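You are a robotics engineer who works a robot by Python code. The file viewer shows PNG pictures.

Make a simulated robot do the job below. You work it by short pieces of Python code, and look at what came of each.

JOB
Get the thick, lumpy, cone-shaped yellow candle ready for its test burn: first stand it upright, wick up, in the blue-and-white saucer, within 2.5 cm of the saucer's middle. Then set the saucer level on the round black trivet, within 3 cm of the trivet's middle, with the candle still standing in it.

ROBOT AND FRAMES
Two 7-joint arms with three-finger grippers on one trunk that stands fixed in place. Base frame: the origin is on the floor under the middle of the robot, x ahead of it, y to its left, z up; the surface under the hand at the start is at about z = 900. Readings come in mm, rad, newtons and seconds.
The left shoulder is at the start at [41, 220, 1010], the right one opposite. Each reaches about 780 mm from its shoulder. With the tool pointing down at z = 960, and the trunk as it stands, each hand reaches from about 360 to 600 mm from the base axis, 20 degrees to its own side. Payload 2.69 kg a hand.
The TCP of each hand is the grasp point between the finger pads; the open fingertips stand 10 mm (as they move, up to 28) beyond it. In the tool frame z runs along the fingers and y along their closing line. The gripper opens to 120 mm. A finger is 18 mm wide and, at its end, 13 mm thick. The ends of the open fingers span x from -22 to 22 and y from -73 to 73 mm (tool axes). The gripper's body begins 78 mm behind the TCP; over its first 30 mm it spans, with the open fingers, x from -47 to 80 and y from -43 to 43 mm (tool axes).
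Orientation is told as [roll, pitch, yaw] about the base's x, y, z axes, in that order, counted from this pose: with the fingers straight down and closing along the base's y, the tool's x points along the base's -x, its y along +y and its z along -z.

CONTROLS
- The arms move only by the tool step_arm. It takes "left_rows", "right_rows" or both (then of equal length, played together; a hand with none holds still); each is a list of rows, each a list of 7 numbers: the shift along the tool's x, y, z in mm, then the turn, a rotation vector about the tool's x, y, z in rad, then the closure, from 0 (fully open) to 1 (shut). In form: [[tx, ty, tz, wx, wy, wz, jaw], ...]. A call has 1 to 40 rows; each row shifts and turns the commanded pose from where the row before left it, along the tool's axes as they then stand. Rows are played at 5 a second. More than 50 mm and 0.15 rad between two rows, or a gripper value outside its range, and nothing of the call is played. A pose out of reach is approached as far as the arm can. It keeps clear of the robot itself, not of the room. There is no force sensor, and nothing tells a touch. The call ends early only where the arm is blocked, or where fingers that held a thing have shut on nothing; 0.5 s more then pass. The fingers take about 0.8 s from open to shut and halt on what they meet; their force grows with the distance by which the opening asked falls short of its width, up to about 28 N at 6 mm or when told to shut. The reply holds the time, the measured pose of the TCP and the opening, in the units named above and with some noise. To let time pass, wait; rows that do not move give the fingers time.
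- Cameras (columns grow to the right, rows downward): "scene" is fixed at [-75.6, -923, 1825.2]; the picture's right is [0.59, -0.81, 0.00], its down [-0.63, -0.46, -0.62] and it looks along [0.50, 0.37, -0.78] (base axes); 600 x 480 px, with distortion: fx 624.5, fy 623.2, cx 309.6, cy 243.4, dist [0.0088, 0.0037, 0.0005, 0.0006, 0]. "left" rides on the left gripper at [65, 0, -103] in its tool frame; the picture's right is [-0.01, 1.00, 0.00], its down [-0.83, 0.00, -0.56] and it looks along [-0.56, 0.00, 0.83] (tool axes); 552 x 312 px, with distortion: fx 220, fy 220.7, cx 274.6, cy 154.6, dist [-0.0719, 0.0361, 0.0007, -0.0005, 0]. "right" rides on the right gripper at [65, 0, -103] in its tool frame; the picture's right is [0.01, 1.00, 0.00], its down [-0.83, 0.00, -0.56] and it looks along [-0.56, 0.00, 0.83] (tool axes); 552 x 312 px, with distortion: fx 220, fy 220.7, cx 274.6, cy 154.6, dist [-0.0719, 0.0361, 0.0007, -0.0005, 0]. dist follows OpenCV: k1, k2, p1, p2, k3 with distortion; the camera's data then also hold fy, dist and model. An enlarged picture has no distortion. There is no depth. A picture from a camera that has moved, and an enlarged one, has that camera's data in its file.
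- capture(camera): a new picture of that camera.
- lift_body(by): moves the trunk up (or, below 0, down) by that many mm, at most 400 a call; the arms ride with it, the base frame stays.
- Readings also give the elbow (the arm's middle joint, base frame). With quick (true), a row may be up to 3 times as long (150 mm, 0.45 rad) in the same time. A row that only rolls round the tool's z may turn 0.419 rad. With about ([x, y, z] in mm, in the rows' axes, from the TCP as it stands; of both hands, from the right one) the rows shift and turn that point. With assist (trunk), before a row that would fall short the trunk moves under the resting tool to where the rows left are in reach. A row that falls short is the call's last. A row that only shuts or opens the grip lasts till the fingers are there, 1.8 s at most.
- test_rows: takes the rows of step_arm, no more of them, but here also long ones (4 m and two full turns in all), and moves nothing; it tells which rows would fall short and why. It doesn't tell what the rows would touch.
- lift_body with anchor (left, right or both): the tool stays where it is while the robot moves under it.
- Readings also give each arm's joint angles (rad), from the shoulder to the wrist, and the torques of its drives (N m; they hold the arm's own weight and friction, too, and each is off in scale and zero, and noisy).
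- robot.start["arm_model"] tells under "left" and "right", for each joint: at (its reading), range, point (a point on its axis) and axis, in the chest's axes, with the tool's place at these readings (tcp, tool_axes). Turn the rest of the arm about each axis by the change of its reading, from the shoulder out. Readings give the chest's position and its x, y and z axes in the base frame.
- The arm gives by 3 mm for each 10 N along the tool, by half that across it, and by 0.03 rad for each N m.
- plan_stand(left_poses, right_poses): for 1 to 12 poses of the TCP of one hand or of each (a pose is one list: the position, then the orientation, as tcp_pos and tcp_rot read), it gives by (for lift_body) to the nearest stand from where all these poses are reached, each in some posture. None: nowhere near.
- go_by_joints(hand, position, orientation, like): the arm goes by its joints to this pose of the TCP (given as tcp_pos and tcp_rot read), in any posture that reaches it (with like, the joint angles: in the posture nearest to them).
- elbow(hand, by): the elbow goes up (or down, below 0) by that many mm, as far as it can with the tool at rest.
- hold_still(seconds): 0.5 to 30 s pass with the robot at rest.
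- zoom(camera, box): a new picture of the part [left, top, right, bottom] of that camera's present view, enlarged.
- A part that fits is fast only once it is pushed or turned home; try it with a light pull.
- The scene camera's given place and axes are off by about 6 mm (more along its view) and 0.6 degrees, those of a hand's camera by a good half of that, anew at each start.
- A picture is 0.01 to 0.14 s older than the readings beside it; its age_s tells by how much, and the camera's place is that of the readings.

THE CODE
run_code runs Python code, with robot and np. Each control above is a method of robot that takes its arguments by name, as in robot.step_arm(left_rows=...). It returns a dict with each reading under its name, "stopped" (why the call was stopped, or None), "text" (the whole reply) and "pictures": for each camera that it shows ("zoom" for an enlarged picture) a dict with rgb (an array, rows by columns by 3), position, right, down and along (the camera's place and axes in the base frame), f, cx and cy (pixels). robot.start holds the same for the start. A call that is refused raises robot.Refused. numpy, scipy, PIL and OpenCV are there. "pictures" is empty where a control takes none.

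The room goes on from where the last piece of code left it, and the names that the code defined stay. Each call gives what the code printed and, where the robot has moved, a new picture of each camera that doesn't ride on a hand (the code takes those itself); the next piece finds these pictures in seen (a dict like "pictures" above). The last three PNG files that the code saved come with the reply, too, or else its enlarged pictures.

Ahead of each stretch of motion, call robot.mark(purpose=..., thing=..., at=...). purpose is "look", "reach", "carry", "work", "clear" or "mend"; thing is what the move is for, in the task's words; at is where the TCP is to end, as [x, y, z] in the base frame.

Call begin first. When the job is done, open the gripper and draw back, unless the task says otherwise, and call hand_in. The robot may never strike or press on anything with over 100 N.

Request:
begin()

```text
The code runs in /workdir/runs/start0.
time: 0.0
left_tcp_pos: [277.0, -52.8, 1154.9]
left_tcp_rot: [0.0, -0.001, 0.001]
left_width: 119.9
left_joint angles: [2.96, -0.056, 1.548, 1.058, -0.606, -1.943, 1.299]
left_joint torques: [8.5, 5.09, 2.76, -3.92, -0.15, -0.07, -0.03]
left_elbow: [194.3, 175.8, 1255.0]
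right_tcp_pos: [255.4, -378.4, 1138.2]
right_tcp_rot: [0.0, 0.0, 0.001]
right_width: 120.3
right_joint angles: [2.96, -0.377, -1.578, 1.564, 0.593, -1.899, -1.367]
right_joint torques: [7.07, -1.42, -3.26, -4.39, -0.03, -0.03, 0.02]
right_elbow: [188.3, -137.3, 1250.4]
trunk travel left (down, up): [-378.0, 60.0]
chest position: [22.2, -0.8, 1017.3]
chest axes: [[0.9292, 0.0002, -0.3695], [-0.0002, 1.0, 0.0], [0.3695, 0.0001, 0.9292]]
at 0 s; pictures: scene
```

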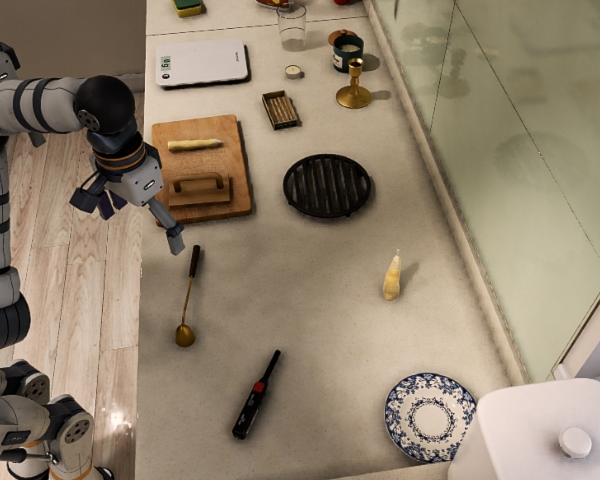

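```python
from PIL import Image
import cv2, json
S=robot.start
print(S.keys())
p=S['pictures']['scene']; print({k:v for k,v in p.items() if k!='rgb'})
print(S['arm_model'])
def save(p,name,scale=1):
    im=Image.fromarray(np.array(p['rgb']).astype(np.uint8))
    if scale!=1: im=im.resize((im.width*scale,im.height*scale),Image.LANCZOS)
    im.save(name)
zc=robot.zoom(camera='scene',box=[350,235,440,315])['pictures']['zoom']; save(zc,'zc.png')
zs=robot.zoom(camera='scene',box=[370,360,510,480])['pictures']['zoom']; save(zs,'zs.png')
zt=robot.zoom(camera='scene',box=[270,140,390,236])['pictures']['zoom']; save(zt,'zt.png')
for z in (zc,zs,zt): print(z['rgb'].shape,{k:v for k,v in z.items() if k!='rgb'})
```

```text
dict_keys(['stopped', 'text', 'time', 'left_tcp_pos', 'left_tcp_rot', 'left_width', 'left_joint angles', 'left_joint torques', 'left_elbow', 'right_tcp_pos', 'right_tcp_rot', 'right_width', 'right_joint angles', 'right_joint torques', 'right_elbow', 'trunk travel left (down, up)', 'chest position', 'chest axes', 'pictures', 'arm_model'])
{'position': array([ -75.6, -923. , 1825.2]), 'right': array([ 0.5922, -0.8058,  0.    ]), 'down': array([-0.6296, -0.4627, -0.6241]), 'along': array([ 0.5029,  0.3696, -0.7813]), 'f': 624.5, 'cx': 309.6, 'cy': 243.4, 'fy': 623.2, 'dist': array([0.0088, 0.0037, 0.0005, 0.0006, 0.    ]), 'model': 'radial', 'age_s': 0.024}
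{'left': {'at': [2.96008, -0.05637, 1.54828, 1.05732, -0.60545, -1.94203, 1.29887], 'range': [[-1.15192, 2.96706], [-0.40143, 2.56563], [-2.56563, 2.56563], [0.03491, 2.51327], [-2.86234, 2.86234], [-2.00713, 2.00713], [-3.00197, 3.00197]], 'point': [[20.0, 154.2, 0.0], [20.0, 220.2, 0.0], [35.8, 215.3, 85.8], [72.8, 175.5, 284.3], [85.6, 110.9, 346.4], [103.7, -53.1, 425.1], [124.1, -53.2, 374.0]], 'axis': [[0.0, -1.0, 0.0], [-0.9836, 0.0, 0.1806], [-0.1803, 0.0564, -0.982], [0.9835, 0.0224, -0.1793], [-0.0989, 0.8971, -0.4306], [-0.8948, -0.2696, -0.356], [-0.3699, 0.0008, 0.9291]], 'slides': [False, False, False, False, False, False, False], 'tcp': [185.3, -53.3, 220.3], 'tool_axes': [[-0.9291, -0.001, -0.3699], [-0.0006, 1.0, -0.0011], [0.3699, -0.0008, -0.9291]]}, 'right': {'at': [2.96008, -0.37664, -1.57848, 1.56312, 0.59271, -1.89839, -1.36589], 'range': [[-1.15192, 2.96706], [-0.40143, 2.56563], [-2.56563, 2.56563], [0.03491, 2.51327], [-2.86234, 2.86234], [-2.00713, 2.00713], [-3.00197, 3.00197]], 'point': [[20.0, -154.2, 0.0], [20.0, -220.2, 0.0], [34.7, -188.1, 79.9], [70.6, -139.4, 276.6], [80.5, -208.6, 334.3], [91.5, -378.0, 401.9], [111.8, -378.0, 350.8]], 'axis': [[0.0, -1.0, 0.0], [0.9836, 0.0, -0.1806], [0.1679, 0.3678, 0.9146], [0.984, -0.0071, -0.1778], [0.0602, -0.927, 0.3702], [-0.9098, -0.2036, -0.3618], [0.3695, 0.0001, -0.9292]], 'slides': [False, False, False, False, False, False, False], 'tcp': [172.9, -378.0, 197.1], 'tool_axes': [[-0.9292, -0.0002, -0.3695], [-0.0002, 1.0, 0.0], [0.3695, 0.0001, -0.9292]]}}
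(479, 600, 3) {'position': array([ -75.6, -923. , 1825.2]), 'right': array([ 0.5922, -0.8058,  0.    ]), 'down': array([-0.6296, -0.4627, -0.6241]), 'along': array([ 0.5029,  0.3696, -0.7813]), 'f': 3732.0, 'cx': -210.1, 'cy': 50.1, 'age_s': 0.024}
(479, 600, 3) {'position': array([ -75.6, -923. , 1825.2]), 'right': array([ 0.5922, -0.8058,  0.    ]), 'down': array([-0.6296, -0.4627, -0.6241]), 'along': array([ 0.5029,  0.3696, -0.7813]), 'f': 2490.6, 'cx': -218.9, 'cy': -465.0, 'age_s': 0.024}
(479, 600, 3) {'position': array([ -75.6, -923. , 1825.2]), 'right': array([ 0.5922, -0.8058,  0.    ]), 'down': array([-0.6296, -0.4627, -0.6241]), 'along': array([ 0.5029,  0.3696, -0.7813]), 'f': 3106.4, 'cx': 198.6, 'cy': 515.5, 'age_s': 0.024}
at 0 s; pictures: zc.png, zs.png, zt.png
```

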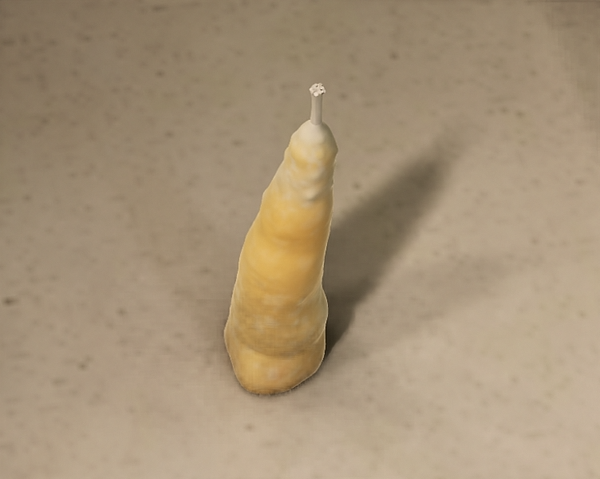

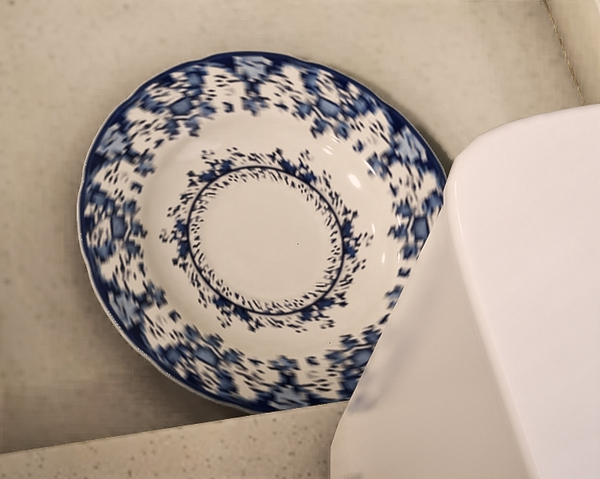

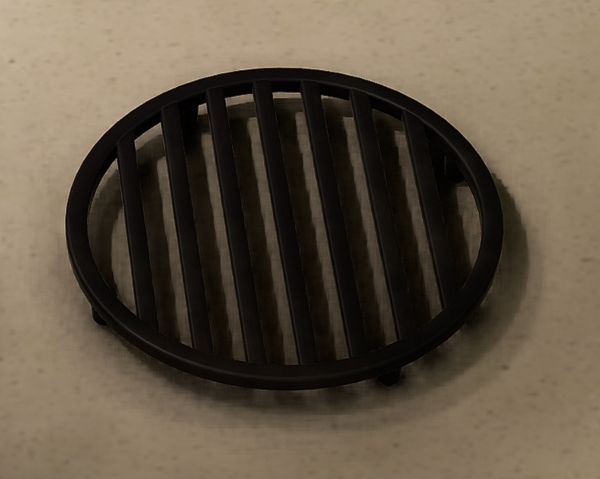

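```python
pr0=robot.capture(camera='right')['pictures']['right']; save(pr0,'r0.png',2)
pl0=robot.capture(camera='left')['pictures']['left']; save(pl0,'l0.png',2)
sc0=robot.capture(camera='scene')['pictures']['scene']; save(sc0,'s0.png',2)
print({k:v for k,v in pr0.items() if k!='rgb'})
def ray(p,u,v):
    f=p['f'];fy=p.get('fy',f)
    if 'dist' in p and p['dist'] is not None:
        K=np.array([[f,0,p['cx']],[0,fy,p['cy']],[0,0,1]])
        x,y=cv2.undistortPoints(np.array([[[u,v]]],float),K,np.array(p['dist'],float))[0,0]
    else: x=(u-p['cx'])/f;y=(v-p['cy'])/fy
    d=x*np.array(p['right'])+y*np.array(p['down'])+np.array(p['along'])
    return np.array(p['position'],float),d/np.linalg.norm(d)
def hit(p,u,v,z):
    o,d=ray(p,u,v); return o+d*(z-o[2])/d[2]
def proj(p,P):
    P=np.atleast_2d(P).astype(float)-np.array(p['position'])
    c=np.stack([P@np.array(p['right']),P@np.array(p['down']),P@np.array(p['along'])],1)
    f=p['f'];fy=p.get('fy',f)
    K=np.array([[f,0,p['cx']],[0,fy,p['cy']],[0,0,1]])
    d=np.array(p['dist'],float) if p.get('dist') is not None else np.zeros(5)
    return cv2.projectPoints(c,np.zeros(3),np.zeros(3),K,d)[0][:,0]
np.set_printoptions(precision=3,suppress=True)
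print('candle base',hit(zc,275,352,900))
print('saucer',hit(zs,265,240,905))
print('trivet',hit(zt,285,228,925))
for uv in [(146,10),(135,470),(365,10),(520,380),(350,476),(450,461)]: print(uv,hit(sc0,*uv,900))
```

```text
{'position': array([ 191.3, -378.7, 1239.9]), 'right': array([-4.6e-03,  1.0e+00,  5.0e-04]), 'down': array([0.8304, 0.0035, 0.557 ]), 'along': array([ 0.557 ,  0.0029, -0.8305]), 'f': 220.0, 'cx': 274.6, 'cy': 154.6, 'fy': 220.7, 'dist': array([-0.0719,  0.0361,  0.0007, -0.0005,  0.    ]), 'model': 'radial', 'age_s': 0.041}
candle base [ 512.748 -670.03   900.   ]
saucer [ 346.808 -844.168  905.   ]
trivet [ 643.079 -437.763  925.   ]
(146, 10) [909.796 349.83  900.   ]
(135, 470) [  24.656 -531.252  900.   ]
(365, 10) [1260.245 -126.803  900.   ]
(520, 380) [ 493.254 -925.413  900.   ]
(350, 476) [ 204.18  -790.416  900.   ]
(450, 461) [ 310.155 -897.275  900.   ]
at 0 s; pictures: r0.png, l0.png, s0.png
```

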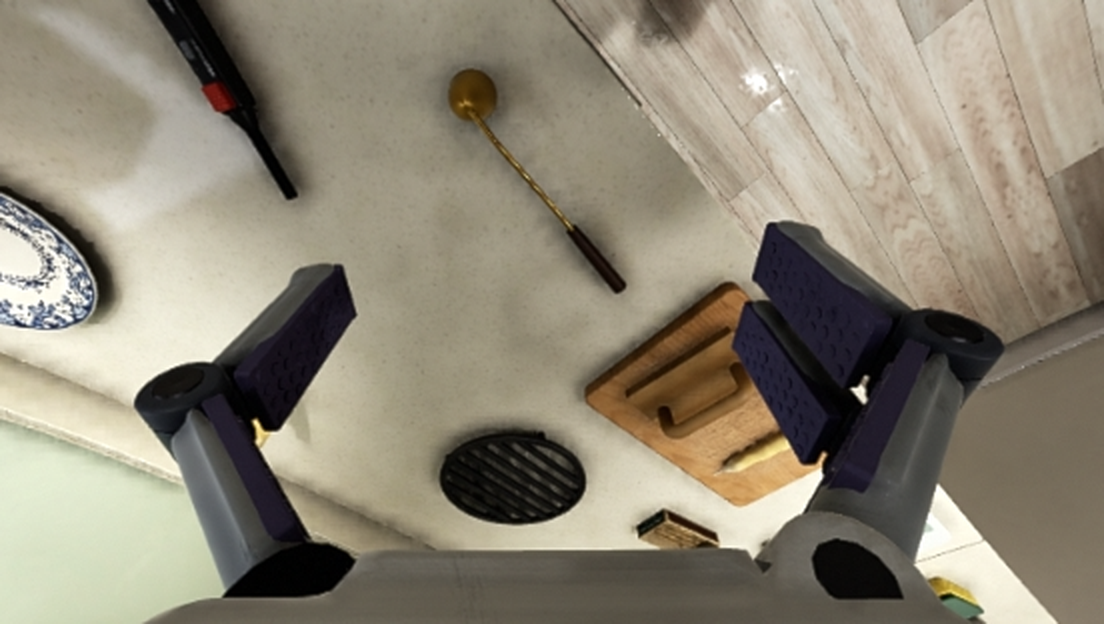

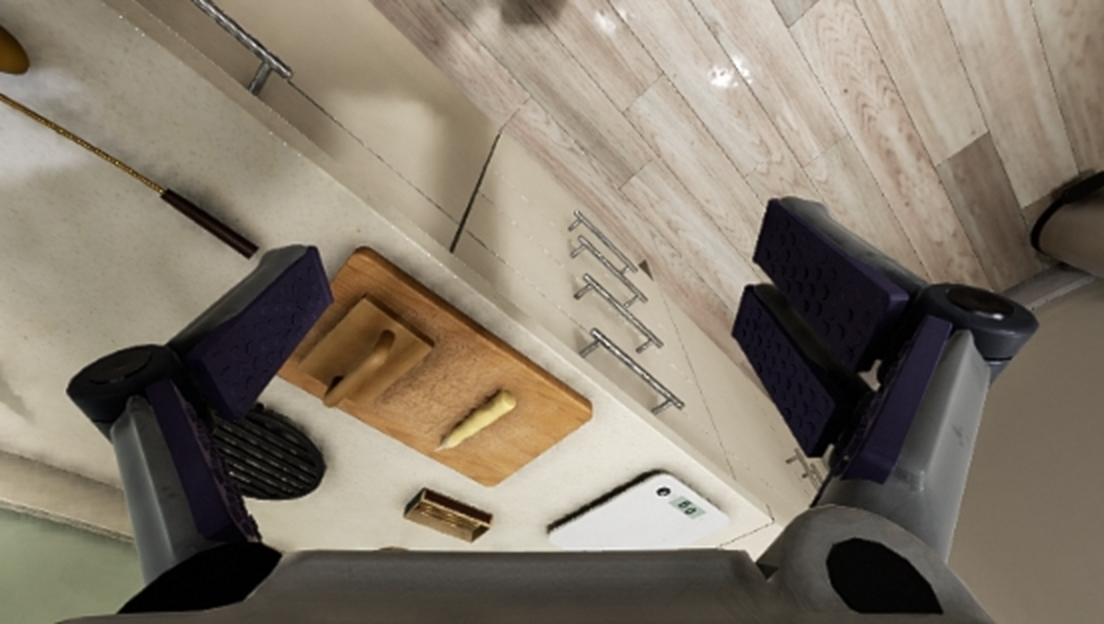

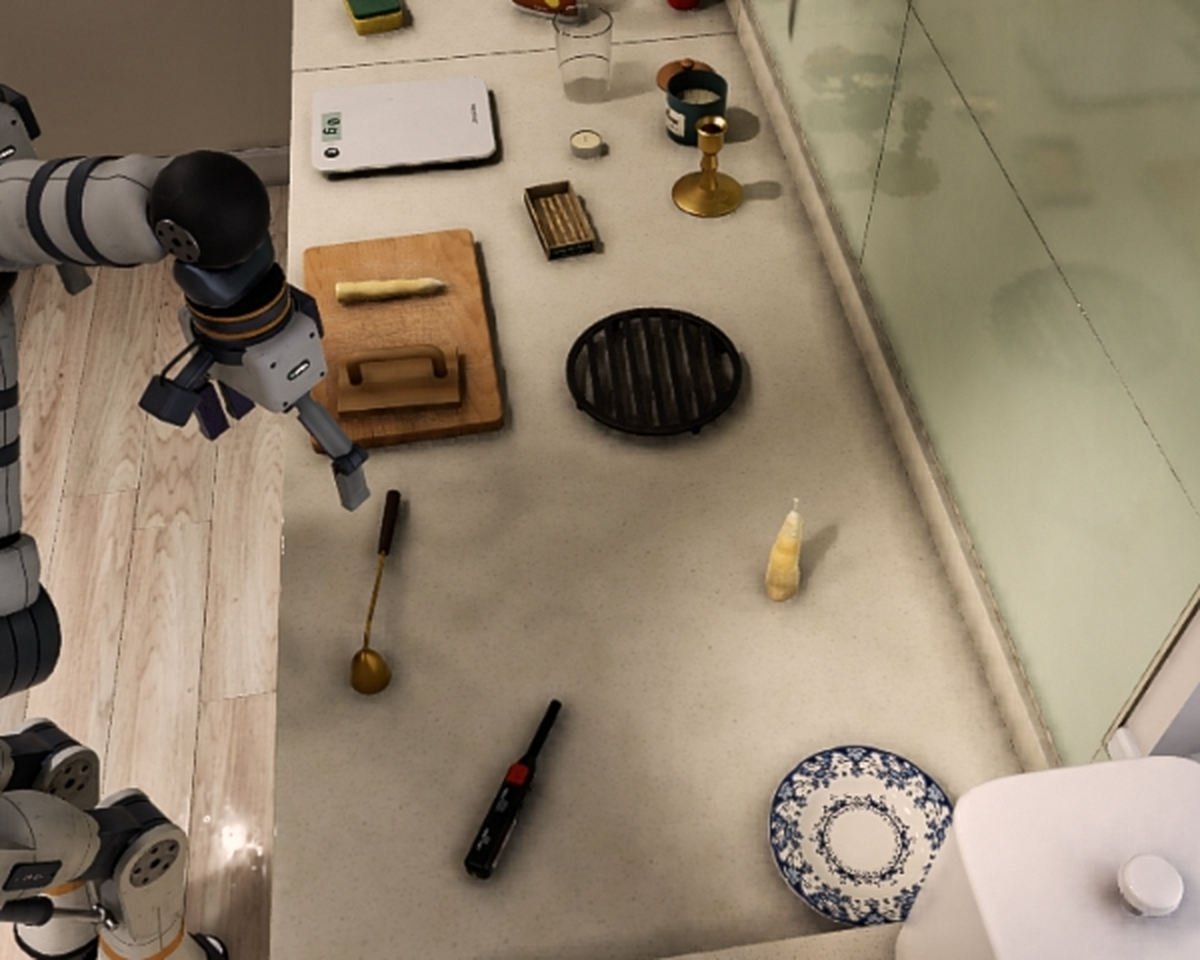

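```python
z1=robot.zoom(camera='scene',box=[300,300,600,480])['pictures']['zoom']; save(z1,'z1.png',2)
z2=robot.zoom(camera='right',box=[0,70,160,180])['pictures']['zoom']; save(z2,'z2.png',2)
z3=robot.zoom(camera='right',box=[200,200,320,275])['pictures']['zoom']; save(z3,'z3.png',2)
for z in (z1,z2,z3): print(z['rgb'].shape,{k:v for k,v in z.items() if k!='rgb'})
```

```text
(479, 600, 3) {'position': array([ -75.6, -923. , 1825.2]), 'right': array([ 0.592, -0.806,  0.   ]), 'down': array([-0.63 , -0.463, -0.624]), 'along': array([ 0.503,  0.37 , -0.781]), 'f': 1252.7, 'cx': 19.2, 'cy': -16.9, 'age_s': 0.024}
(315, 552, 3) {'position': array([ 191.3, -378.7, 1239.9]), 'right': array([-0.005,  1.   ,  0.001]), 'down': array([0.83 , 0.004, 0.557]), 'along': array([ 0.557,  0.003, -0.831]), 'f': 608.9, 'cx': 796.0, 'cy': 242.2, 'age_s': 0.041}
(315, 552, 3) {'position': array([ 191.3, -378.7, 1239.9]), 'right': array([-0.005,  1.   ,  0.001]), 'down': array([0.83 , 0.004, 0.557]), 'along': array([ 0.557,  0.003, -0.831]), 'f': 893.6, 'cx': 336.7, 'cy': -184.6, 'age_s': 0.041}
at 0 s; pictures: z1.png, z2.png, z3.png
```

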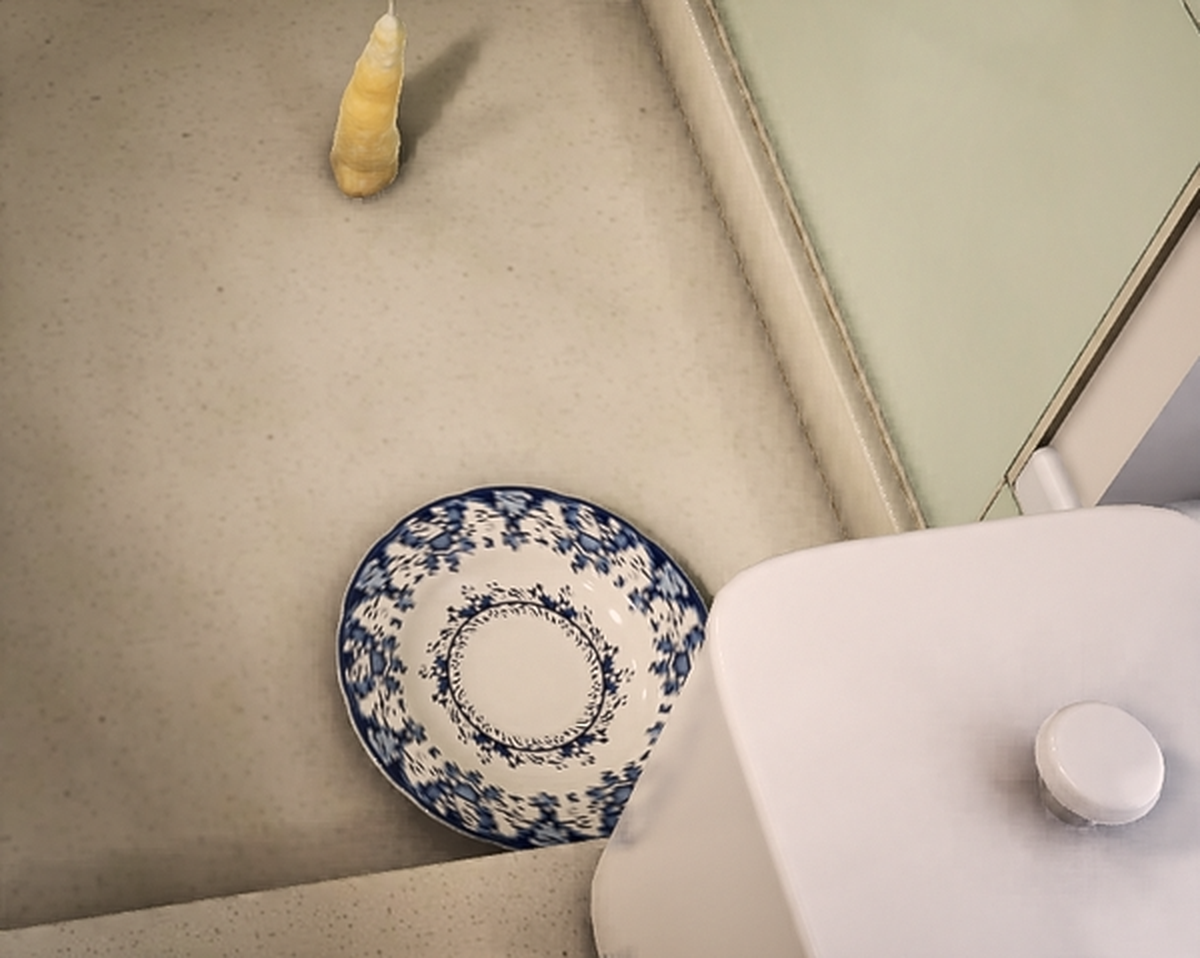

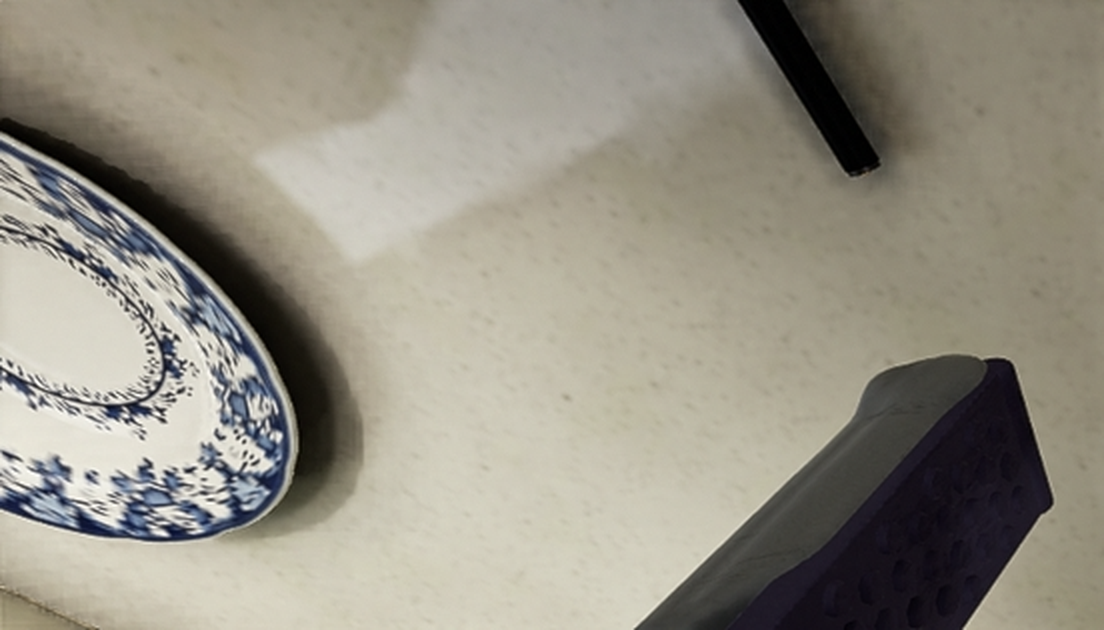

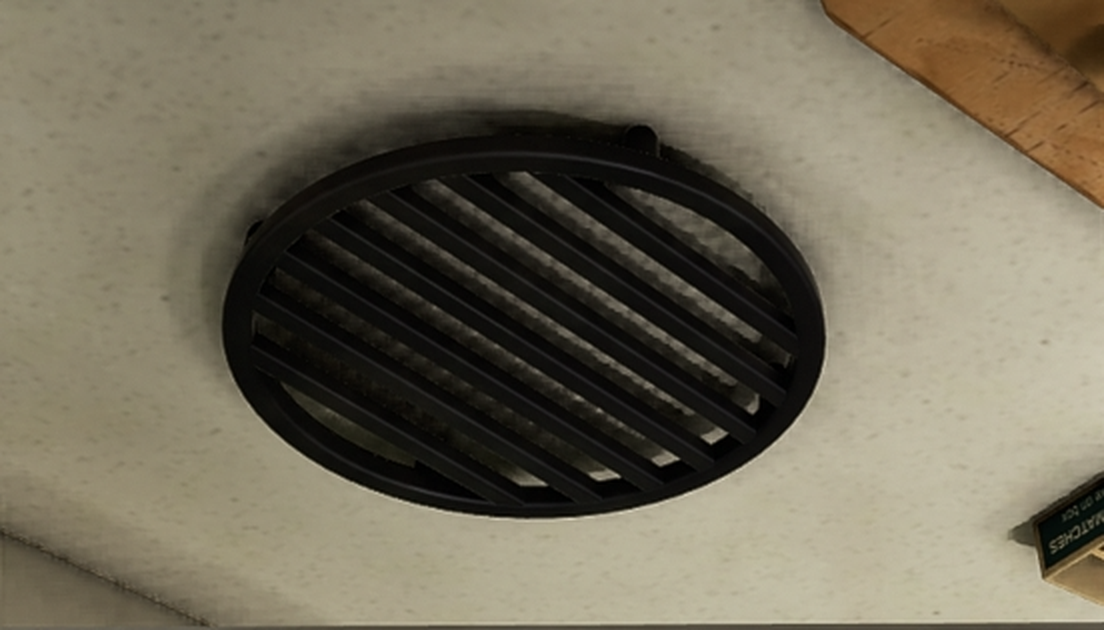

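```python
from scipy.optimize import least_squares
from scipy.spatial.transform import Rotation as Rot, Slerp
from scipy import ndimage as ndi
def tri(obs):
    A=np.zeros((3,3));b=np.zeros(3);rs=[]
    for p,u,v in obs:
        o,d=ray(p,u,v);M=np.eye(3)-np.outer(d,d);A+=M;b+=M@o;rs.append((o,M))
    X=np.linalg.solve(A,b); return X,[round(float(np.linalg.norm(M@(X-o))),1) for o,M in rs]
print('lighter tip',tri([(sc0,278,351),(pr0,145,98)]))
print('snuffer end',tri([(sc0,196.5,246),(pr0,309.5,144)]))
print('snuffer bell',tri([(sc0,185,335),(pr0,236,46.5)]))
# saucer rim
sp=[(250,51),(200,59),(150,79),(110,117),(85,165),(78,215),(88,275),(115,325),(160,370),(210,399),(255,412),(300,60),(350,80),(400,113),(435,155)]
hp=[(0,132),(60,160),(120,205),(180,262),(240,330),(280,390),(296,440),(288,485),(250,522),(180,540),(100,536),(20,517)]
hp=[((u-.5)/2,(v-.5)/2) for u,v in hp]
def circfit(views,x0):
    def res(x):
        r=[]
        for p,pts in views:
            for u,v in pts:
                h=hit(p,u,v,x[2]); r.append(np.hypot(h[0]-x[0],h[1]-x[1])-x[3])
        return r
    s=least_squares(res,x0); return s.x,np.std(s.fun)
print('saucer rim',circfit([(zs,sp),(z2,hp)],[345,-844,920,75]))
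def circ_at(p,pts,z):
    H=np.array([hit(p,u,v,z)[:2] for u,v in pts])
    s=least_squares(lambda x:np.hypot(*(H-x[:2]).T)-x[2],[*H.mean(0),50]); return s.x,np.std(s.fun)
ring=[(255,167),(215,180),(193,207),(188,235),(200,275),(235,305),(275,314),(315,302),(339,272),(343,245),(330,207),(297,178)]
for z in (900,905,910,915,920,925,930): print(z,circ_at(zs,sp,z),circ_at(zs,ring,z))
tp=[(285,68),(200,77),(130,112),(85,160),(66,220),(370,82),(440,117),(485,165),(503,225)]
tp2=[(224,340),(260,425),(350,485),(450,511),(540,517),(650,502),(750,458),(810,390),(825,335)]
tp2=[((u-.5)/2,(v-.5)/2) for u,v in tp2]
print('trivet',circfit([(zt,tp),(z3,tp2)],[643,-438,925,85]))
b=hit(zc,275,352,900)
for h in (0,20,40,60,80,100,120): print(h,proj(zc,b+[0,0,h]),proj(pr0,b+[0,0,h]))
z4=robot.zoom(camera='right',box=[70,185,170,245])['pictures']['zoom']; save(z4,'z4.png',2)
z5=robot.zoom(camera='scene',box=[50,120,210,265])['pictures']['zoom']; save(z5,'z5.png',2)
```

```text
lighter tip (array([ 303.639, -581.854,  908.303]), [3.3, 3.3])
snuffer end (array([ 391.441, -315.732,  901.107]), [3.4, 3.4])
snuffer bell (array([ 234.813, -432.951,  899.762]), [0.5, 0.5])
saucer rim (array([ 349.221, -845.672,  920.421,   74.994]), np.float64(3.7365746966324513))
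900 (array([ 355.242, -842.441,   74.384]), np.float64(0.4593644667922474)) (array([ 349.318, -843.665,   29.845]), np.float64(0.19836423987108334))
905 (array([ 352.914, -842.877,   73.982]), np.float64(0.4568819523802581)) (array([ 347.022, -844.094,   29.683]), np.float64(0.1972922325220086))
910 (array([ 350.586, -843.312,   73.58 ]), np.float64(0.45439943796828064)) (array([ 344.725, -844.523,   29.522]), np.float64(0.19622022517293652))
915 (array([ 348.257, -843.747,   73.178]), np.float64(0.4519169235563229)) (array([ 342.429, -844.952,   29.361]), np.float64(0.19514821782391992))
920 (array([ 345.929, -844.183,   72.776]), np.float64(0.44943440914433447)) (array([ 340.133, -845.38 ,   29.2  ]), np.float64(0.1940762104748149))
925 (array([ 343.601, -844.618,   72.374]), np.float64(0.4469518947323825)) (array([ 337.836, -845.809,   29.038]), np.float64(0.19300420312575944))
930 (array([ 341.272, -845.053,   71.972]), np.float64(0.4444693803203727)) (array([ 335.54 , -846.238,   28.877]), np.float64(0.1919321957767164))
trivet (array([ 655.859, -425.931,  922.993,   85.949]), np.float64(5.039370650137446))
0 [[275.011 351.899]] [[137.867 190.511]]
20 [[281.924 313.72 ]] [[132.982 197.199]]
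40 [[289.036 274.438]] [[127.732 204.383]]
60 [[296.357 234.003]] [[122.067 212.126]]
80 [[303.896 192.365]] [[115.925 220.5  ]]
100 [[311.663 149.468]] [[109.224 229.597]]
120 [[319.668 105.255]] [[101.859 239.533]]
at 0 s; pictures: z4.png, z5.png
```

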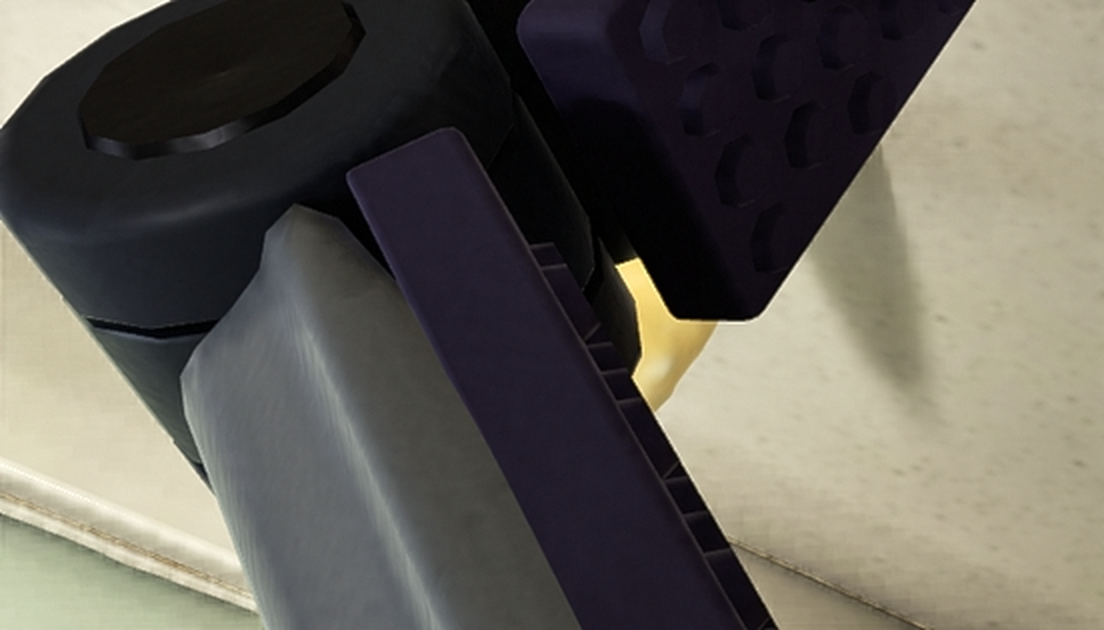

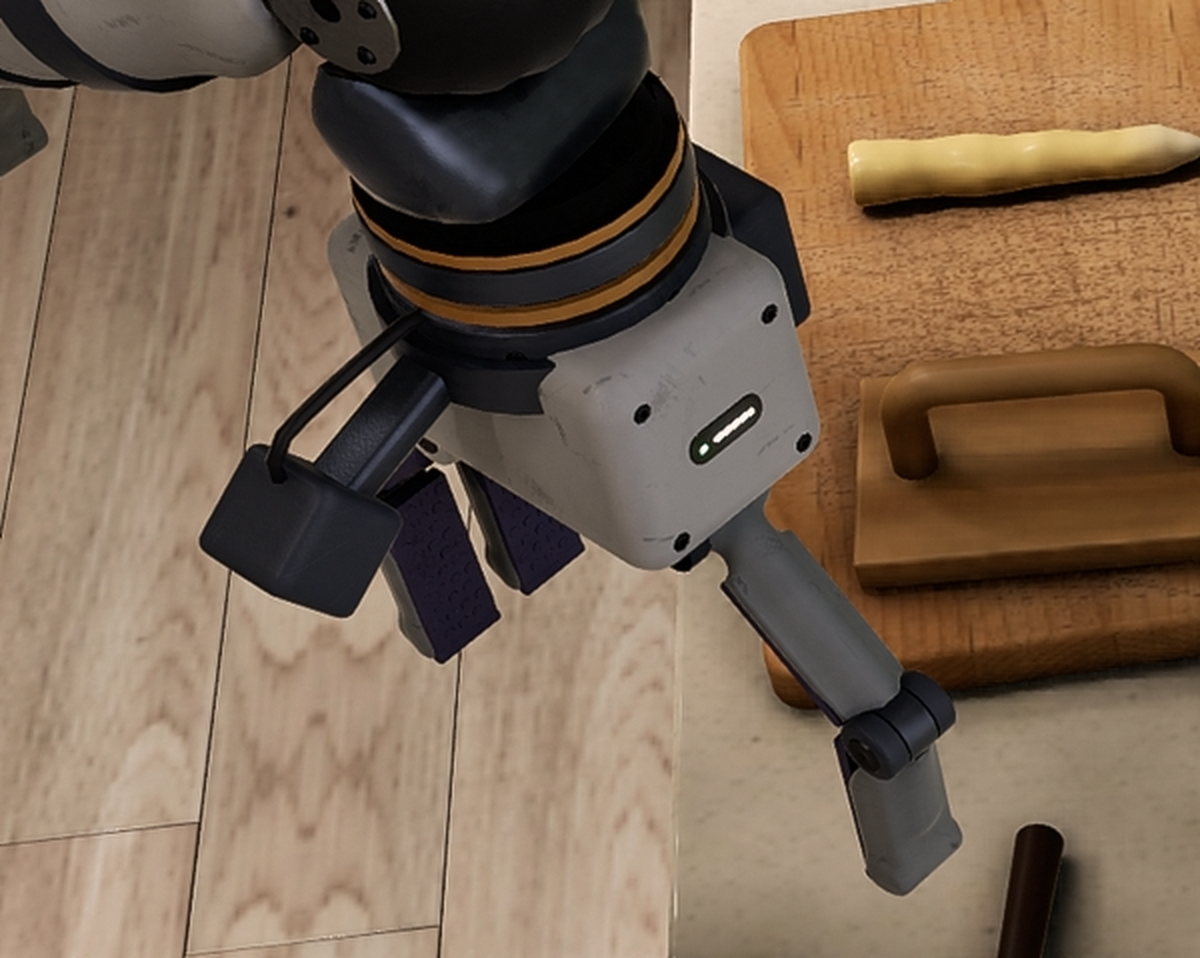

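```python
R0=np.diag([-1.,1,-1])
def rpy2R(r): return Rot.from_euler('xyz',r).as_matrix()@R0
def R2rpy(R): return Rot.from_matrix(R@R0.T).as_euler('xyz')
def ori(phi,th,psi=0):
    phi,th,psi=np.radians([phi,th,psi])
    z=np.array([np.cos(th)*np.cos(phi),np.cos(th)*np.sin(phi),-np.sin(th)]);y=np.array([-np.sin(phi),np.cos(phi),0]);x=np.cross(y,z)
    return np.stack([x,y,z],1)@Rot.from_rotvec([0,0,psi]).as_matrix()
def pose6(p,R): return [float(a) for a in list(p)+list(R2rpy(R))]
for th in (25,35,45,60,75,90):
    ps=[pose6([515,-668,955],ori(-45,th)),pose6([347,-844,960],ori(-64,th)),pose6([347,-844,1000],ori(-64,th))]
    r=robot.plan_stand(right_poses=ps); print(th,r['text'])
for psi in (90,-90):
  for th in (20,30):
    ps=[pose6([347-80*np.cos(np.radians(-64)),-844-80*np.sin(np.radians(-64)),925],ori(-64,th,psi)),pose6([650-80*np.cos(np.radians(-25)),-432-80*np.sin(np.radians(-25)),950],ori(-25,th,psi))]
    r=robot.plan_stand(right_poses=ps); print(psi,th,r['text'])
```

```text
25 by: 0.0
35 by: 0.0
45 by: None
60 by: None
75 by: None
90 by: None
90 20 by: 0.0
90 30 by: 0.0
-90 20 by: 0.0
-90 30 by: 0.0
at 0 s; pictures: scene
```

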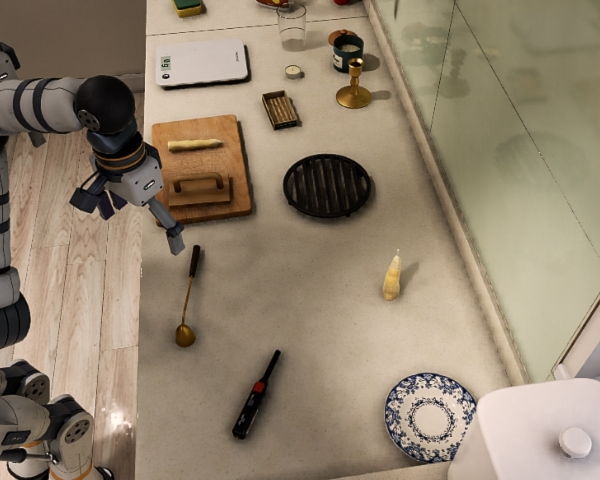

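```python
from scipy.interpolate import CubicSpline, PchipInterpolator
from scipy.spatial.transform import RotationSpline
cmd={'p':np.array(S['right_tcp_pos'],float),'R':rpy2R(S['right_tcp_rot']),'j':0.0}
def ease(t,kind):
    if kind=='both': return 0.5-0.5*np.cos(np.pi*t)
    if kind=='lin': return t
    if kind=='jerk': return 10*t**3-15*t**4+6*t**5
def mkpath(wps,n,kind='both',start=None):
    """wps: list of (p,R,jaw)"""
    st=start or cmd
    P=np.array([st['p']]+[w[0] for w in wps],float);Rs=Rot.from_matrix([st['R']]+[w[1] for w in wps]);J=[st['j']]+[w[2] for w in wps]
    d=[max(np.linalg.norm(P[i+1]-P[i]),200*(Rs[i].inv()*Rs[i+1]).magnitude(),1e-3) for i in range(len(wps))]
    s=np.r_[0,np.cumsum(d)];s/=s[-1]
    u=np.clip(ease(np.arange(1,n+1)/n,kind),0,1)
    Pi=PchipInterpolator(s,P)(u)
    rv=(Rs[0].inv()*Rs).as_rotvec()
    Ri=(Rs[0]*Rot.from_rotvec(PchipInterpolator(s,rv)(u))).as_matrix()
    return [(Pi[i],Ri[i],float(np.interp(u[i],s,J))) for i in range(n)]
def torows(path,start=None):
    st=start or cmd
    p,R=st['p'],st['R'];rows=[]
    for q,Q,j in path:
        rows.append([float(a) for a in list(R.T@(np.array(q)-p))+list(Rot.from_matrix(R.T@Q).as_rotvec())+[j]]);p,R=np.array(q,float),Q
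    return rows
def test(path,start=None):
    rows=torows(path,start);a=np.array(rows)
    print('max step',np.linalg.norm(a[:,:3],axis=1).max().round(1),np.linalg.norm(a[:,3:6],axis=1).max().round(3))
    r=robot.test_rows(right_rows=rows);print(r['text']);return r
log=[]
def go(path):
    global last
    r=robot.step_arm(right_rows=torows(path));last=r;log.append(r)
    cmd.update(p=np.array(path[-1][0],float),R=path[-1][1],j=path[-1][2])
    Rm=rpy2R(r['right_tcp_rot'])
    print('stopped',r['stopped'],'t',r['time'],'tcp',r['right_tcp_pos'],'err',np.array(r['right_tcp_pos'])-cmd['p'],'rot err deg',np.degrees(Rot.from_matrix(Rm@cmd['R'].T).as_rotvec()),'w',r['right_width'])
    print('q',r['right_joint angles'],'elbow',r['right_elbow'],'tau',r['right_joint torques'],'chest',r['chest position'])
    return r
def hd(phi): return np.array([np.cos(np.radians(phi)),np.sin(np.radians(phi)),0])
def jaw(w): return 1-w/120
C=np.array([516,-666,900.])
pre=C-105*hd(-45)+[0,0,80]
path1=mkpath([(pre,ori(-45,33),0)],15)
test(path1)
full=path1+[(C-8*hd(-45)+[0,0,55],ori(-45,33),0),(C-8*hd(-45)+[0,0,100],ori(-45,33),0),(np.array([345,-836,1000.]),ori(-62,33),0),(np.array([345,-836,960.]),ori(-62,33),0)]
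r=test(full);print(r.keys())
```

```text
max step 33.9 0.13
every row is in reach
max step 241.2 0.297
every row is in reach
dict_keys(['stopped', 'text', 'every row is in reach', 'pictures'])
at 0 s; pictures: scene
```

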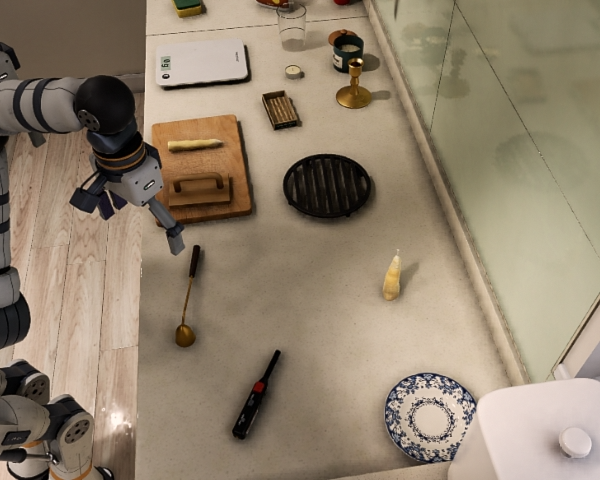

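```python
robot.mark(purpose='reach',thing='thick cone-shaped yellow candle',at=[510,-660,955])
pre=C-150*hd(-45)+[0,0,115]
path1=mkpath([(pre,ori(-45,38),0)],14)
go(path1)
def cap(name=None,cam='right',s=2):
    p=robot.capture(camera=cam)['pictures'][cam]
    if name: save(p,name,s)
    return p
def zoom(box,name=None,cam='right',s=2):
    p=robot.zoom(camera=cam,box=[int(b) for b in box])['pictures']['zoom']
    if name: save(p,name,s)
    return p
pr1=cap('r1.png')
```

```text
stopped None t 3.2 tcp [409.1, -558.2, 1014.3] err [-0.834  1.734 -0.7  ] rot err deg [-0.238 -0.039 -0.158] w 120.3
q [2.794, -0.234, -1.246, 1.979, 1.733, -0.672, -1.264] elbow [239.7, -178.9, 1222.5] tau [9.38, -3.74, -4.6, -4.79, 0.65, 0.41, 0.05] chest [22.1, -0.9, 1017.4]
at 3 s; pictures: scene, r1.png
```

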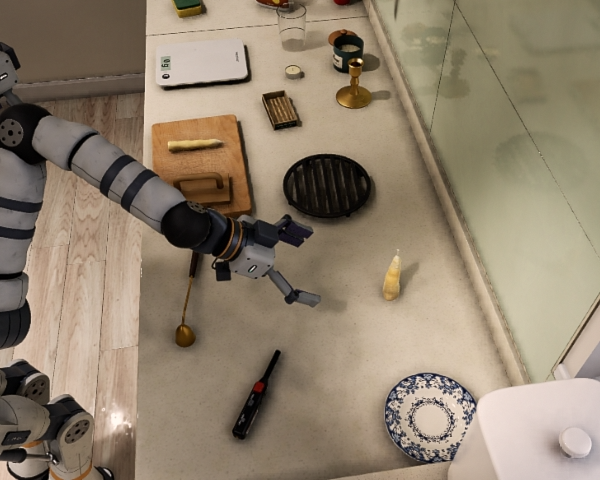

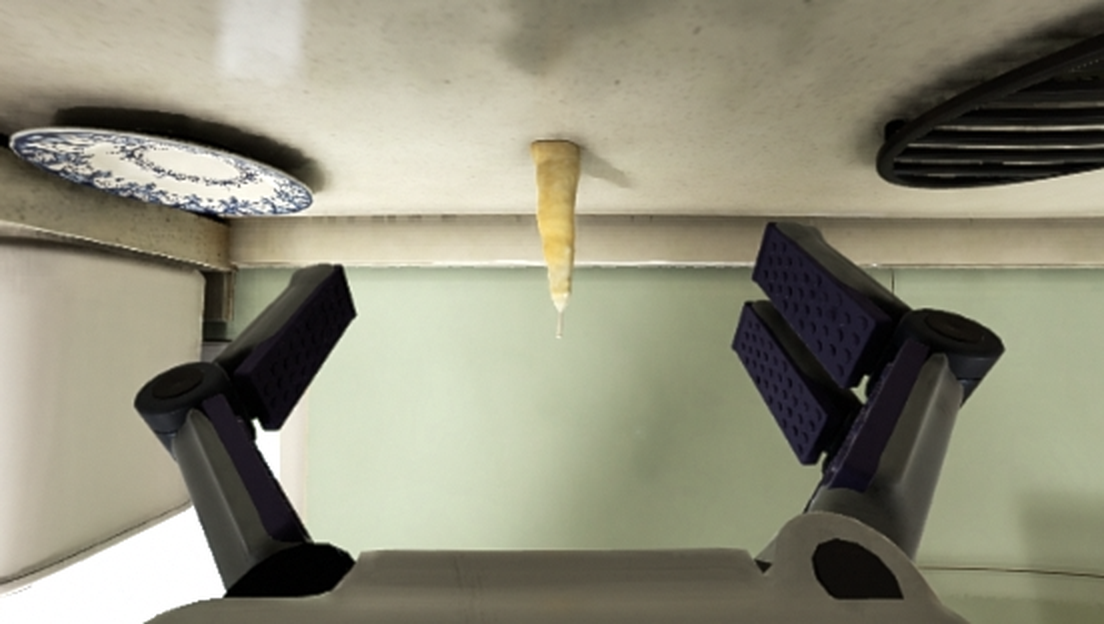

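```python
c1=zoom([220,60,340,178],'c1.png')
s1=zoom([0,40,170,140],'s1.png')
t1=zoom([420,0,552,100],'t1.png')
for z in (c1,s1,t1): print({k:v for k,v in z.items() if k!='rgb'})
```

```text
{'position': array([ 324.4, -474.4, 1026.4]), 'right': array([ 0.707,  0.707, -0.005]), 'down': array([ 0.054, -0.046,  0.998]), 'along': array([ 0.705, -0.705, -0.071]), 'f': 578.6, 'cx': 261.1, 'cy': 252.6, 'age_s': 0.033}
{'position': array([ 324.4, -474.4, 1026.4]), 'right': array([ 0.707,  0.707, -0.005]), 'down': array([ 0.054, -0.046,  0.998]), 'along': array([ 0.705, -0.705, -0.071]), 'f': 666.8, 'cx': 861.2, 'cy': 359.3, 'age_s': 0.033}
{'position': array([ 324.4, -474.4, 1026.4]), 'right': array([ 0.707,  0.707, -0.005]), 'down': array([ 0.054, -0.046,  0.998]), 'along': array([ 0.705, -0.705, -0.071]), 'f': 661.4, 'cx': -312.9, 'cy': 481.9, 'age_s': 0.033}
at 3 s; pictures: c1.png, s1.png, t1.png
```

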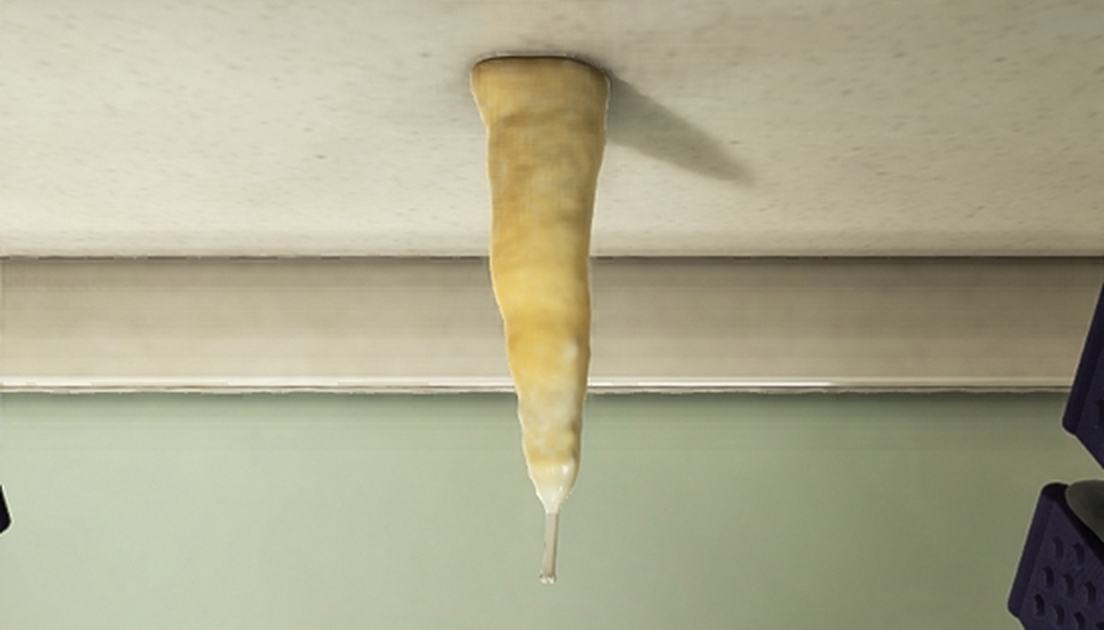

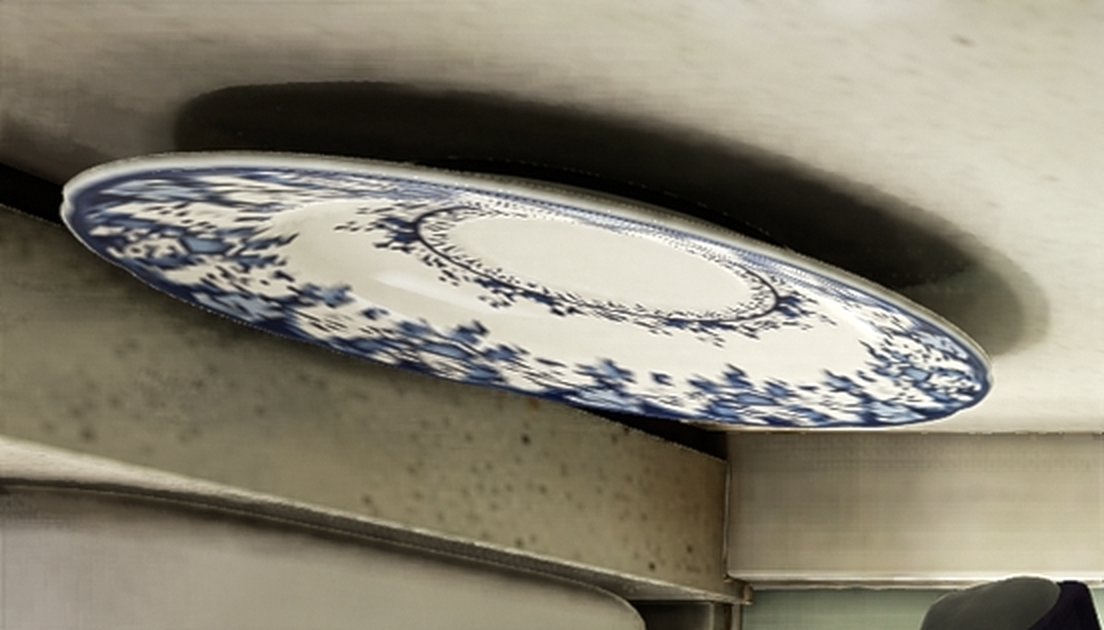

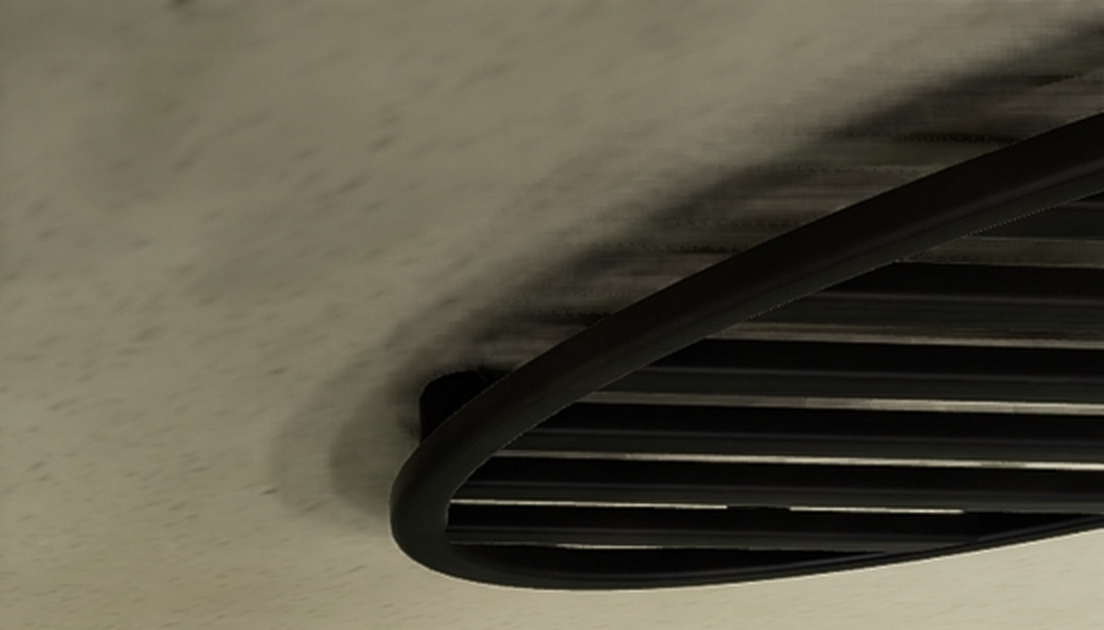

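```python
h2=lambda L:[((u-.5)/2,(v-.5)/2) for u,v in L]
def isscene(p): return abs(p['position'][2]-1825.2)<0.1
def adj(p,e):
    q=dict(p);M=np.stack([p['right'],p['down'],p['along']],1)
    U,_,Vt=np.linalg.svd(M);M=U@Vt
    q['position']=np.array(p['position'])+M@e[:3]
    M=M@Rot.from_rotvec(np.radians(e[3:6])).as_matrix()
    q['right'],q['down'],q['along']=M.T
    return q
def rays(p,pts):
    pts=np.array(pts,float).reshape(-1,2)
    f=p['f'];fy=p.get('fy',f)
    if p.get('dist') is not None:
        K=np.array([[f,0,p['cx']],[0,fy,p['cy']],[0,0,1]])
        xy=cv2.undistortPoints(pts[:,None],K,np.array(p['dist'],float))[:,0]
    else: xy=(pts-[p['cx'],p['cy']])/[f,fy]
    d=np.c_[xy,np.ones(len(xy))]@np.stack([p['right'],p['down'],p['along']])
    return np.array(p['position'],float),d/np.linalg.norm(d,axis=1)[:,None]
TH=np.linspace(0,2*np.pi,361)
def circle(c,r,n=(0,0,1)):
    n=np.array(n,float);n/=np.linalg.norm(n);a=np.cross([0,1,0],n);a/=np.linalg.norm(a);b=np.cross(n,a)
    return np.array(c)+r*(np.cos(TH)[:,None]*a+np.sin(TH)[:,None]*b)
def cdist(p,pts,Cc):
    # signed distance (mm at the object) of pixels to a projected curve
    uv=proj(p,Cc);pts=np.array(pts,float)
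    mid=(uv[1:]+uv[:-1])/2;t=uv[1:]-uv[:-1];t/=np.linalg.norm(t,axis=1)[:,None]
    i=np.argmin(((pts[:,None]-mid[None])**2).sum(2),1)
    d=pts-mid[i];s=d[:,0]*t[i,1]-d[:,1]*t[i,0]
    return s*((Cc[i]-p['position'])@p['along'])/p['f']
rim1=h2([(66,205),(110,171),(200,160),(300,163),(450,178),(600,207),(750,248),(880,298),(960,345),(989,380),(960,410),(860,429),(700,423),(550,401),(400,368),(250,323),(130,268)])
ring1=h2([(416,232),(450,262),(520,291),(600,311),(690,323),(750,318),(778,300),(745,266),(445,206)])
ring0=h2([(30,243),(90,270),(140,320),(162,360),(150,394),(100,404),(40,390)])
PT={'wick':[(zc,318,90),(c1,*h2([(548,579)])[0])],'top':[(zc,316,122),(c1,*h2([(552,511)])[0])],
    'lt':[(sc0,278,351),(z2,*h2([(863,170)])[0])],'sn':[(sc0,196.5,246),(pr0,309.5,144)]}
def unpack(x): return x[:6],x[6:12],x[12:18],x[18:22],x[22:].reshape(-1,3)
def res(x):
    es,eh,sa,tv,X=unpack(x);A=lambda p:adj(p,es if isscene(p) else eh)
    r=[es/[4,4,7,.4,.4,.4],eh/[2,2,3,.25,.25,.25]]
    for p,pts in ((zs,sp),(z2,hp),(s1,rim1)): r.append(cdist(A(p),pts,circle(sa[:3],sa[3]))/1.5)
    for p,pts in ((zs,ring),(z2,ring0),(s1,ring1)): r.append(cdist(A(p),pts,circle([sa[0],sa[1],sa[4]],sa[5]))/1.0)
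    for p,pts in ((zt,tp),(z3,tp2)): r.append(cdist(A(p),pts,circle(tv[:3],tv[3]))/2)
    for Xi,(k,ob) in zip(X,PT.items()):
        for p,u,v in ob:
            q=A(p);r.append((proj(q,Xi)[0]-[u,v])*((Xi-q['position'])@q['along'])/q['f']/(0.7 if k in('wick','top') else 2.5))
    return np.concatenate(r)
x0=np.r_[np.zeros(12),347,-844,920,73,907,29.6,650,-432,923,86,np.concatenate([tri(o)[0] for o in PT.values()])]
print([tri(o) for o in PT.values()])
sol=least_squares(res,x0,x_scale=1.0,diff_step=None)
sd=np.sqrt(np.diag(np.linalg.inv(sol.jac.T@sol.jac)))
for a,b in zip(unpack(sol.x),unpack(sd)): print(a,'+-',b)
print(np.std(sol.fun))
es,eh=unpack(sol.x)[:2]
A=lambda p:adj(p,es if isscene(p) else eh)
top=unpack(sol.x)[4][1]
def onplane(p,u,v,P,n):
    o,d=ray(p,u,v);return o+d*((P-o)@n)/(d@n)
ya=hd(45)
for v,l,r_ in [(76,471,609),(130,487,605),(180,490,599),(230,491,591),(280,493,588),(330,505,590),(380,512,588),(430,521,582),(470,527,578)]:
    a=onplane(A(c1),*h2([(l,v)])[0],top,hd(-45));b=onplane(A(c1),*h2([(r_,v)])[0],top,hd(-45))
    print(v,(a+b)/2,'l,r',round((a-top)@ya,1),round((b-top)@ya,1),'w',round((b-a)@ya,1))
for z in (895,900,905): print(hit(A(zc),275,352,z),hit(A(c1),*h2([(540,57)])[0],z))
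```

```text
[(array([ 519.109, -664.779, 1022.133]), [3.6, 3.6]), (array([ 520.954, -665.225, 1006.057]), [3.6, 3.6]), (array([ 304.85 , -581.371,  907.203]), [4.0, 4.0]), (array([ 391.441, -315.732,  901.107]), [3.4, 3.4])]
[ 0.287 -0.776 -0.415  0.298 -0.049 -0.109] +- [3.404 3.286 5.751 0.192 0.214 0.272]
[ 0.229 -0.764 -0.933  0.223 -0.011  0.243] +- [1.708 1.649 1.748 0.182 0.191 0.161]
[ 351.338 -840.849  920.698   73.168  908.306   29.647] +- [0.909 2.76  1.927 0.563 1.983 0.305]
[ 662.768 -422.423  916.131   89.013] +- [4.389 2.661 4.193 1.197]
[[ 521.75  -663.086 1022.562]
 [ 523.6   -663.406 1006.408]
 [ 304.091 -578.893  911.592]
 [ 389.612 -315.69   907.535]] +- [[1.783 2.412 1.911]
 [1.804 2.415 1.95 ]
 [2.364 2.657 4.293]
 [5.247 4.305 8.734]]
0.40457127901580836
76 [ 521.527 -665.479  899.257] l,r -19.9 14.0 w 33.9
130 [ 522.562 -664.444  912.885] l,r -15.9 13.0 w 28.9
180 [ 522.298 -664.708  925.417] l,r -15.1 11.4 w 26.6
230 [ 521.691 -665.315  937.868] l,r -14.9 9.5 w 24.3
280 [ 521.603 -665.403  950.236] l,r -14.3 8.7 w 23.0
330 [ 522.795 -664.211  962.522] l,r -11.4 9.1 w 20.5
380 [ 523.214 -663.792  974.728] l,r -9.7 8.6 w 18.3
430 [ 523.461 -663.545  986.855] l,r -7.5 7.1 w 14.6
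470 [ 523.623 -663.383  996.5  ] l,r -6.1 6.1 w 12.2
[ 522.696 -663.871  895.   ] [ 520.683 -664.657  895.   ]
[ 519.485 -665.262  900.   ] [ 513.154 -657.346  900.   ]
[ 516.274 -666.654  905.   ] [ 505.624 -650.035  905.   ]
at 3 s; pictures: none, as the robot has not moved
```

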